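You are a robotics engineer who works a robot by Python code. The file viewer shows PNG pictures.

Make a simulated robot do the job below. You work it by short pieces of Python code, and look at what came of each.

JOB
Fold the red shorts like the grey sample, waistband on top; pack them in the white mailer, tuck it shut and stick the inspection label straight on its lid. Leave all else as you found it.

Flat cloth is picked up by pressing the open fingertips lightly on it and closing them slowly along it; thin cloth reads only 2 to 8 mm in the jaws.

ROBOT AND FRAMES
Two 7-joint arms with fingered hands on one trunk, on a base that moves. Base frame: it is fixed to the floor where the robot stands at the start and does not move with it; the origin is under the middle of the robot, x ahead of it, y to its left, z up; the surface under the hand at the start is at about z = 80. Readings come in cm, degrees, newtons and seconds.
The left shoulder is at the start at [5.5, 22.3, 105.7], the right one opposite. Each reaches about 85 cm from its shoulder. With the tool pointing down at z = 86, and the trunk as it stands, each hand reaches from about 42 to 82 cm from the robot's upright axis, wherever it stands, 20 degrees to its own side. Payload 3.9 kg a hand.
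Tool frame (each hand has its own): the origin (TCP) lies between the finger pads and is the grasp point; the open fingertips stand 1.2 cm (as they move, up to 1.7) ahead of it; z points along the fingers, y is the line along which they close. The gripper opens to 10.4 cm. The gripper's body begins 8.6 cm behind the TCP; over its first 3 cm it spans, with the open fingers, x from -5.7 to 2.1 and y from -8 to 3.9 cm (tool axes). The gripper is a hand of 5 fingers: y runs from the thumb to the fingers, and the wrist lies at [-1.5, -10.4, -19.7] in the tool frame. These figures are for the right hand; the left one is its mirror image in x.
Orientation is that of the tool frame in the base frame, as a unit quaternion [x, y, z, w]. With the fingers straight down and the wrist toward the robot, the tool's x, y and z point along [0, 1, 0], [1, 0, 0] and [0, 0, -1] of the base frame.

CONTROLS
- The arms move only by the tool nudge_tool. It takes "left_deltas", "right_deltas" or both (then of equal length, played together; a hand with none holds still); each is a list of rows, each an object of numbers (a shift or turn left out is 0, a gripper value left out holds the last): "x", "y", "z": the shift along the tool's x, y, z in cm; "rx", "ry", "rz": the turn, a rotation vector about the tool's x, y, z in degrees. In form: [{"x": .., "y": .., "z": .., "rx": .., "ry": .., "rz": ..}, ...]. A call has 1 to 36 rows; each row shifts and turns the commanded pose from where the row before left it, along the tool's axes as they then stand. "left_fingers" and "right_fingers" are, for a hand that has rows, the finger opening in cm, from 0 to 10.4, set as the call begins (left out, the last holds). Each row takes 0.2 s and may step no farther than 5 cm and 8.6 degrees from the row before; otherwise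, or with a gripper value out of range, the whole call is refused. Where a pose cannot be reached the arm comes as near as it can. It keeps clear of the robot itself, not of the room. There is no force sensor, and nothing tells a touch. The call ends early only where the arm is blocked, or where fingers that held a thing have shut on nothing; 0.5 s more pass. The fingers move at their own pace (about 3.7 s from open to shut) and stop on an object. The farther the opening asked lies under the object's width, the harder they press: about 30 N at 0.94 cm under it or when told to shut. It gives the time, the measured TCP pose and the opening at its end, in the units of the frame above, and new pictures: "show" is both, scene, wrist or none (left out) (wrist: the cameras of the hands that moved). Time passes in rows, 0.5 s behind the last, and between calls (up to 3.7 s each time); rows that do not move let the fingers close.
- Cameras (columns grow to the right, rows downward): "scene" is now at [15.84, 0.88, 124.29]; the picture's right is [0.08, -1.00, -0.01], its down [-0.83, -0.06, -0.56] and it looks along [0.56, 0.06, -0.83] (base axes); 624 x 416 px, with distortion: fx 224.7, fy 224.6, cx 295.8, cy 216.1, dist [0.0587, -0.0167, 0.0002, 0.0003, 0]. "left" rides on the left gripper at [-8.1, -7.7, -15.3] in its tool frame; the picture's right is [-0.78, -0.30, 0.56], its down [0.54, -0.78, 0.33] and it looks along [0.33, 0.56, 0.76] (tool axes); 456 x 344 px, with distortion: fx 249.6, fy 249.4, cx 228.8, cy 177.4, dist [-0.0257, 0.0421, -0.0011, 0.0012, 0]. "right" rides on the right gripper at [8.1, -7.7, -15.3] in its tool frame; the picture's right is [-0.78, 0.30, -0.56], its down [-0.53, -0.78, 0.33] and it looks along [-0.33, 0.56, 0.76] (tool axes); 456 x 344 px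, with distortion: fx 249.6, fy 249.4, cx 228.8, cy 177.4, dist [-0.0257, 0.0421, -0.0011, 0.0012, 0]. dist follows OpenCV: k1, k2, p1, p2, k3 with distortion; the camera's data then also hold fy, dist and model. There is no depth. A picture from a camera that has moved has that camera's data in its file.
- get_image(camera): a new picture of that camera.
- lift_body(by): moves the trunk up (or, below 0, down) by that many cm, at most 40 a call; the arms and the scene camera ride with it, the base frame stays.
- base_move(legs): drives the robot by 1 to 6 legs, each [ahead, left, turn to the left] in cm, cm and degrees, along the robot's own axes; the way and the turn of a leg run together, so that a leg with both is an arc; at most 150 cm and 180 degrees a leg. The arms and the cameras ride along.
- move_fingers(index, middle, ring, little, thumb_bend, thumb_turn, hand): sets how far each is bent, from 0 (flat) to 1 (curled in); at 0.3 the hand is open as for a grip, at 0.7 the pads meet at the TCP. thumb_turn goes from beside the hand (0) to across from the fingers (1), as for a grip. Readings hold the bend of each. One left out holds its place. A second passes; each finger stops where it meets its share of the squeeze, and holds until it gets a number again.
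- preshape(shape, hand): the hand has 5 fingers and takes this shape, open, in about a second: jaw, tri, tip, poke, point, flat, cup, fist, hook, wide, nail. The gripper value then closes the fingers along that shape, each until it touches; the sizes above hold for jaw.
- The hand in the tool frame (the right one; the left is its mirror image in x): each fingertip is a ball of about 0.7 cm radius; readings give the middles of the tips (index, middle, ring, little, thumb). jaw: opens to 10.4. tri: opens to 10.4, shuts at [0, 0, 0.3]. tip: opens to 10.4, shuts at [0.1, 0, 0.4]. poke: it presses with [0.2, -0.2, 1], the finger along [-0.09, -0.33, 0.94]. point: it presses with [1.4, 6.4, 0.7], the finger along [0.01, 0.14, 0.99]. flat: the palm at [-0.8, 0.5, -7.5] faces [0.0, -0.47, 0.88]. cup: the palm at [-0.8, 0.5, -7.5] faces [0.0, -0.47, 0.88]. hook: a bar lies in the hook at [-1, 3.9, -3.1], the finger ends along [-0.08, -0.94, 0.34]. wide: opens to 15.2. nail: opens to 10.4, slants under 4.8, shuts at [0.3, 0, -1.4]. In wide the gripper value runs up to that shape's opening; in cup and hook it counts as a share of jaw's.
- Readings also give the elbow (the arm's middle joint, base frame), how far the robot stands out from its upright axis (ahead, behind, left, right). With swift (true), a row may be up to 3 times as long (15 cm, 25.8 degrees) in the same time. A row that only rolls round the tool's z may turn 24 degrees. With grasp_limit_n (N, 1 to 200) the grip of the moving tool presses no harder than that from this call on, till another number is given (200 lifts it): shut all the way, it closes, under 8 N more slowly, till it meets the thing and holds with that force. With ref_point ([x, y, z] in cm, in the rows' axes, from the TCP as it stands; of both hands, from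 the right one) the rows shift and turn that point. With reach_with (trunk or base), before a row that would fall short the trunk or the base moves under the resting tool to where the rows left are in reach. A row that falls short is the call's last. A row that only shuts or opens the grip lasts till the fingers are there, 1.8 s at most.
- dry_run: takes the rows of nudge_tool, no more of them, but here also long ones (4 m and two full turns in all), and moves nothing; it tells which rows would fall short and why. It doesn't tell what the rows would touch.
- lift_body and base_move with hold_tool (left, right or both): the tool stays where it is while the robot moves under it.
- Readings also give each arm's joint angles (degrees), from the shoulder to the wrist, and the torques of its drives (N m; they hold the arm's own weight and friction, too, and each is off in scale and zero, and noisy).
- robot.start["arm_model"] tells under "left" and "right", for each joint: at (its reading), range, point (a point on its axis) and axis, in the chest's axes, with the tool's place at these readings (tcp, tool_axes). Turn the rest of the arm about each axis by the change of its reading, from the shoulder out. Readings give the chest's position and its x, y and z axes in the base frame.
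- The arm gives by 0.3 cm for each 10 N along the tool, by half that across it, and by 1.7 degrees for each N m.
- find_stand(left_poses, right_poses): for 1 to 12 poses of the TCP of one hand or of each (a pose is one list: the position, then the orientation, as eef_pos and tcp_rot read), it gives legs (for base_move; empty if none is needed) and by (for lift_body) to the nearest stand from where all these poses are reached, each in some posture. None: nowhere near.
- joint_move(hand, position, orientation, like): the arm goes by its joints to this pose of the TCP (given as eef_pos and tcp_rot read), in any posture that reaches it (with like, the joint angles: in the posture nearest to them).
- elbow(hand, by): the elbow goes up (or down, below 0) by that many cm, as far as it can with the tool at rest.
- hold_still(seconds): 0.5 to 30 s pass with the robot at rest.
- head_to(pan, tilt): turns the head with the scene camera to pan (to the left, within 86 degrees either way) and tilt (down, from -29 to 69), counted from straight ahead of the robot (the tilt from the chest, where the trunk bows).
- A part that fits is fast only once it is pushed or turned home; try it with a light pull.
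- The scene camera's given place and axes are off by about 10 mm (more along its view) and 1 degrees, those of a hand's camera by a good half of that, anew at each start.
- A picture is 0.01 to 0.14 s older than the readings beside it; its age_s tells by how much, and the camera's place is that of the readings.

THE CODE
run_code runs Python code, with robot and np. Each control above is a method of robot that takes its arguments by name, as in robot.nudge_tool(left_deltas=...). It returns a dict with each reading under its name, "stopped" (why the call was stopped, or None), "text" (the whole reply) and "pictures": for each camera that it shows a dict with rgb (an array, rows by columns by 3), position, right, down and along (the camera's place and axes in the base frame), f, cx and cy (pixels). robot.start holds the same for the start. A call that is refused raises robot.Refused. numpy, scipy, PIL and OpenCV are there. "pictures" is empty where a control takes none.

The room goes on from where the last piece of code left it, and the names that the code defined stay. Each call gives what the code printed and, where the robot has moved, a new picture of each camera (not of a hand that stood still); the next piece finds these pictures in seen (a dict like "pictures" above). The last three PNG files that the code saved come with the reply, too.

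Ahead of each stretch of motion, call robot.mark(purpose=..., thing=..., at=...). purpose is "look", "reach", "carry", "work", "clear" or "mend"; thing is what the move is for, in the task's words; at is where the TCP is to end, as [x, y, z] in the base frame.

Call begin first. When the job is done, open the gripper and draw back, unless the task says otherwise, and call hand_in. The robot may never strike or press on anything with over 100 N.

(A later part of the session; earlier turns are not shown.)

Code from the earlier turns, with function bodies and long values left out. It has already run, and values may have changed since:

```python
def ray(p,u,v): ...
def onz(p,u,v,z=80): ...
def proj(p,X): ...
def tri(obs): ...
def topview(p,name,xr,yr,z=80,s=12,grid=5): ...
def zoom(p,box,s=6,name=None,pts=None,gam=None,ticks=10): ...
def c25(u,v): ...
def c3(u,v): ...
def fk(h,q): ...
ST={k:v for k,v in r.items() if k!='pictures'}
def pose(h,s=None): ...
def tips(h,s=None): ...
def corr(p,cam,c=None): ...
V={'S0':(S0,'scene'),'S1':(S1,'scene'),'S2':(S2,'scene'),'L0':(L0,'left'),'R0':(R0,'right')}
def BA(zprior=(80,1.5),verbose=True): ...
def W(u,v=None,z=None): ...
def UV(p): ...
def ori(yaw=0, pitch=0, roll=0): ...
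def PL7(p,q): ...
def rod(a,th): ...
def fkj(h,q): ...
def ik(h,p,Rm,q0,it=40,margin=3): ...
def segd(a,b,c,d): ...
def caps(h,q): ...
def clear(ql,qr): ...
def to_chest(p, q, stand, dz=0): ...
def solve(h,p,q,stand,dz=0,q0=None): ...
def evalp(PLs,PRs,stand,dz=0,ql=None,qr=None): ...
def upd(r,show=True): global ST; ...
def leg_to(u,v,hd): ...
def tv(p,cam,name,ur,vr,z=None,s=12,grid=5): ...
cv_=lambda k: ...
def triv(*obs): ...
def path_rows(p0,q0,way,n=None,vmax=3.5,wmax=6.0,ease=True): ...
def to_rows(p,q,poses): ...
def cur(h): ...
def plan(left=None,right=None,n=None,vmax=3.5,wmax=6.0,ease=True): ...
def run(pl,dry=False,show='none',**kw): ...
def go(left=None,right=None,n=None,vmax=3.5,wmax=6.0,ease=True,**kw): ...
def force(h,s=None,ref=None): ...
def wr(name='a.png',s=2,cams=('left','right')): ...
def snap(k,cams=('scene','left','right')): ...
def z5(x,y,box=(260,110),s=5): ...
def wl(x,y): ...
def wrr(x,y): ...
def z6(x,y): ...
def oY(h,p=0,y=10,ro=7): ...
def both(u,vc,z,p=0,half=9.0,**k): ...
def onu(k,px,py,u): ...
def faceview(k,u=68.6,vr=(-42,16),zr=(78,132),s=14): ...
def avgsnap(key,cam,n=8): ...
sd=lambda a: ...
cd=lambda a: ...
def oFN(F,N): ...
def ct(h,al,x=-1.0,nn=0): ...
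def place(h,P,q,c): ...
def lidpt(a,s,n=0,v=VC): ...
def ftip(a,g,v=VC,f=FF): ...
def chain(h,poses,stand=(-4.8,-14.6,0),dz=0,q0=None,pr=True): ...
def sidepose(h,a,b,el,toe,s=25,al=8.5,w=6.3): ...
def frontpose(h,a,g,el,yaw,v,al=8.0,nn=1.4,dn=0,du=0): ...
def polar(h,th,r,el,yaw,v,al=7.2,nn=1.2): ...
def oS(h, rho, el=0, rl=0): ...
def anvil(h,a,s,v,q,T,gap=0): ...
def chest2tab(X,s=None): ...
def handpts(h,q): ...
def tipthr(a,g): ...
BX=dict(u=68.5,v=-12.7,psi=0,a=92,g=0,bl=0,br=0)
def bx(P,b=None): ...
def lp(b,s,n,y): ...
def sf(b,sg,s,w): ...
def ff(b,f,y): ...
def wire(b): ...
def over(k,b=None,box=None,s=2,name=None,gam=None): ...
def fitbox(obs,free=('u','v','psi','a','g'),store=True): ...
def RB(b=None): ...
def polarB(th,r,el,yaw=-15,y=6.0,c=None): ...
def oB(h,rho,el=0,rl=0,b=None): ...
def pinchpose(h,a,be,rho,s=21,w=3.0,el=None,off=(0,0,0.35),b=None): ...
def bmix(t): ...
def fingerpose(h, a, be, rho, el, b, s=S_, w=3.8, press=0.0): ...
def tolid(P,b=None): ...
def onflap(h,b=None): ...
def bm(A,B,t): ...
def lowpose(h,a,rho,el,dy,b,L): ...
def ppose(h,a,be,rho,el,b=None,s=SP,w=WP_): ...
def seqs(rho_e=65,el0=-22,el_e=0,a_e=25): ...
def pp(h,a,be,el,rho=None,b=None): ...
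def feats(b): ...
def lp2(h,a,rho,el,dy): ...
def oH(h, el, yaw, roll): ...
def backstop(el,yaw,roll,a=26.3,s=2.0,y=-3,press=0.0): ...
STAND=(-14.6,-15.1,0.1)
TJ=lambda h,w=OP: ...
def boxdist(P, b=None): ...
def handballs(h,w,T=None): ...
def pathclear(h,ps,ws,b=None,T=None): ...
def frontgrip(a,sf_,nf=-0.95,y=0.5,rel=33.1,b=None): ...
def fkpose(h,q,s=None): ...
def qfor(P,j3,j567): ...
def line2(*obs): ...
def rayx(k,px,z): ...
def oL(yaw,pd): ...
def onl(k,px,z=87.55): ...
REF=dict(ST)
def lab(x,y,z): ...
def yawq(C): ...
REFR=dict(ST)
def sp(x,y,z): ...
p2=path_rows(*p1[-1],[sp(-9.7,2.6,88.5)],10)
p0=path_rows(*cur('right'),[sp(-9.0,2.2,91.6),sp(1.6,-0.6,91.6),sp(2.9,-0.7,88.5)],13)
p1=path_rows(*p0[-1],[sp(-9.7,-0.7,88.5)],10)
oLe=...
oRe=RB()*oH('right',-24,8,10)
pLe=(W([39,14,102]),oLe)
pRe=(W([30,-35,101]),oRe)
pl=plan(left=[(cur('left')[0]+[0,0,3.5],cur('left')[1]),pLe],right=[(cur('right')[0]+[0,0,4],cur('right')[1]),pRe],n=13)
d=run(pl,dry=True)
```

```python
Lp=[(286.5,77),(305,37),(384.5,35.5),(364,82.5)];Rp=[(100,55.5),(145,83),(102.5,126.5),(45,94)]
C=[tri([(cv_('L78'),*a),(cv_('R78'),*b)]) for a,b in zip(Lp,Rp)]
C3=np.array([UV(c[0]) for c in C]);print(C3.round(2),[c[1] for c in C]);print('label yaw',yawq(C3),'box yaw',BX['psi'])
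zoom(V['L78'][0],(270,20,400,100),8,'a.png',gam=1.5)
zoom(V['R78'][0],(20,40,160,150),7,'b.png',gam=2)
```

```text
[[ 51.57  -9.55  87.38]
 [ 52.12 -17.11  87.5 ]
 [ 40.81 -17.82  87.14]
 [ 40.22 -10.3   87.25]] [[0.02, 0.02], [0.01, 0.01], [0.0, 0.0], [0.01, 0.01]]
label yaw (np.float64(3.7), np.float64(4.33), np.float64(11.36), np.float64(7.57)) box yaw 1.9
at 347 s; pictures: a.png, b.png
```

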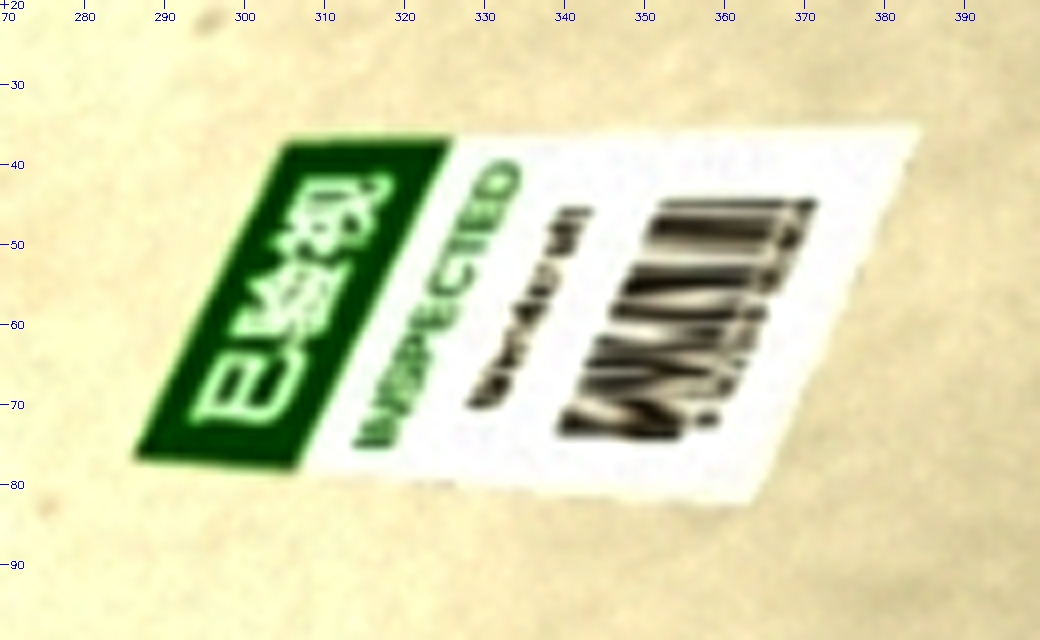

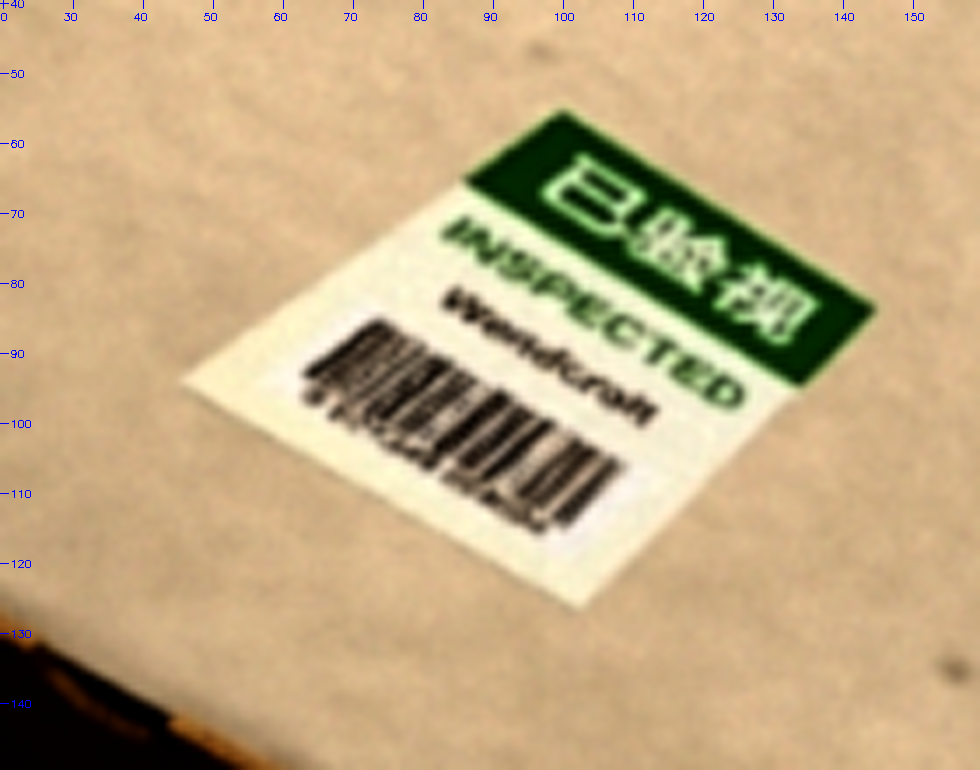

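Request:
hand_in()

```text
Handed in.
```

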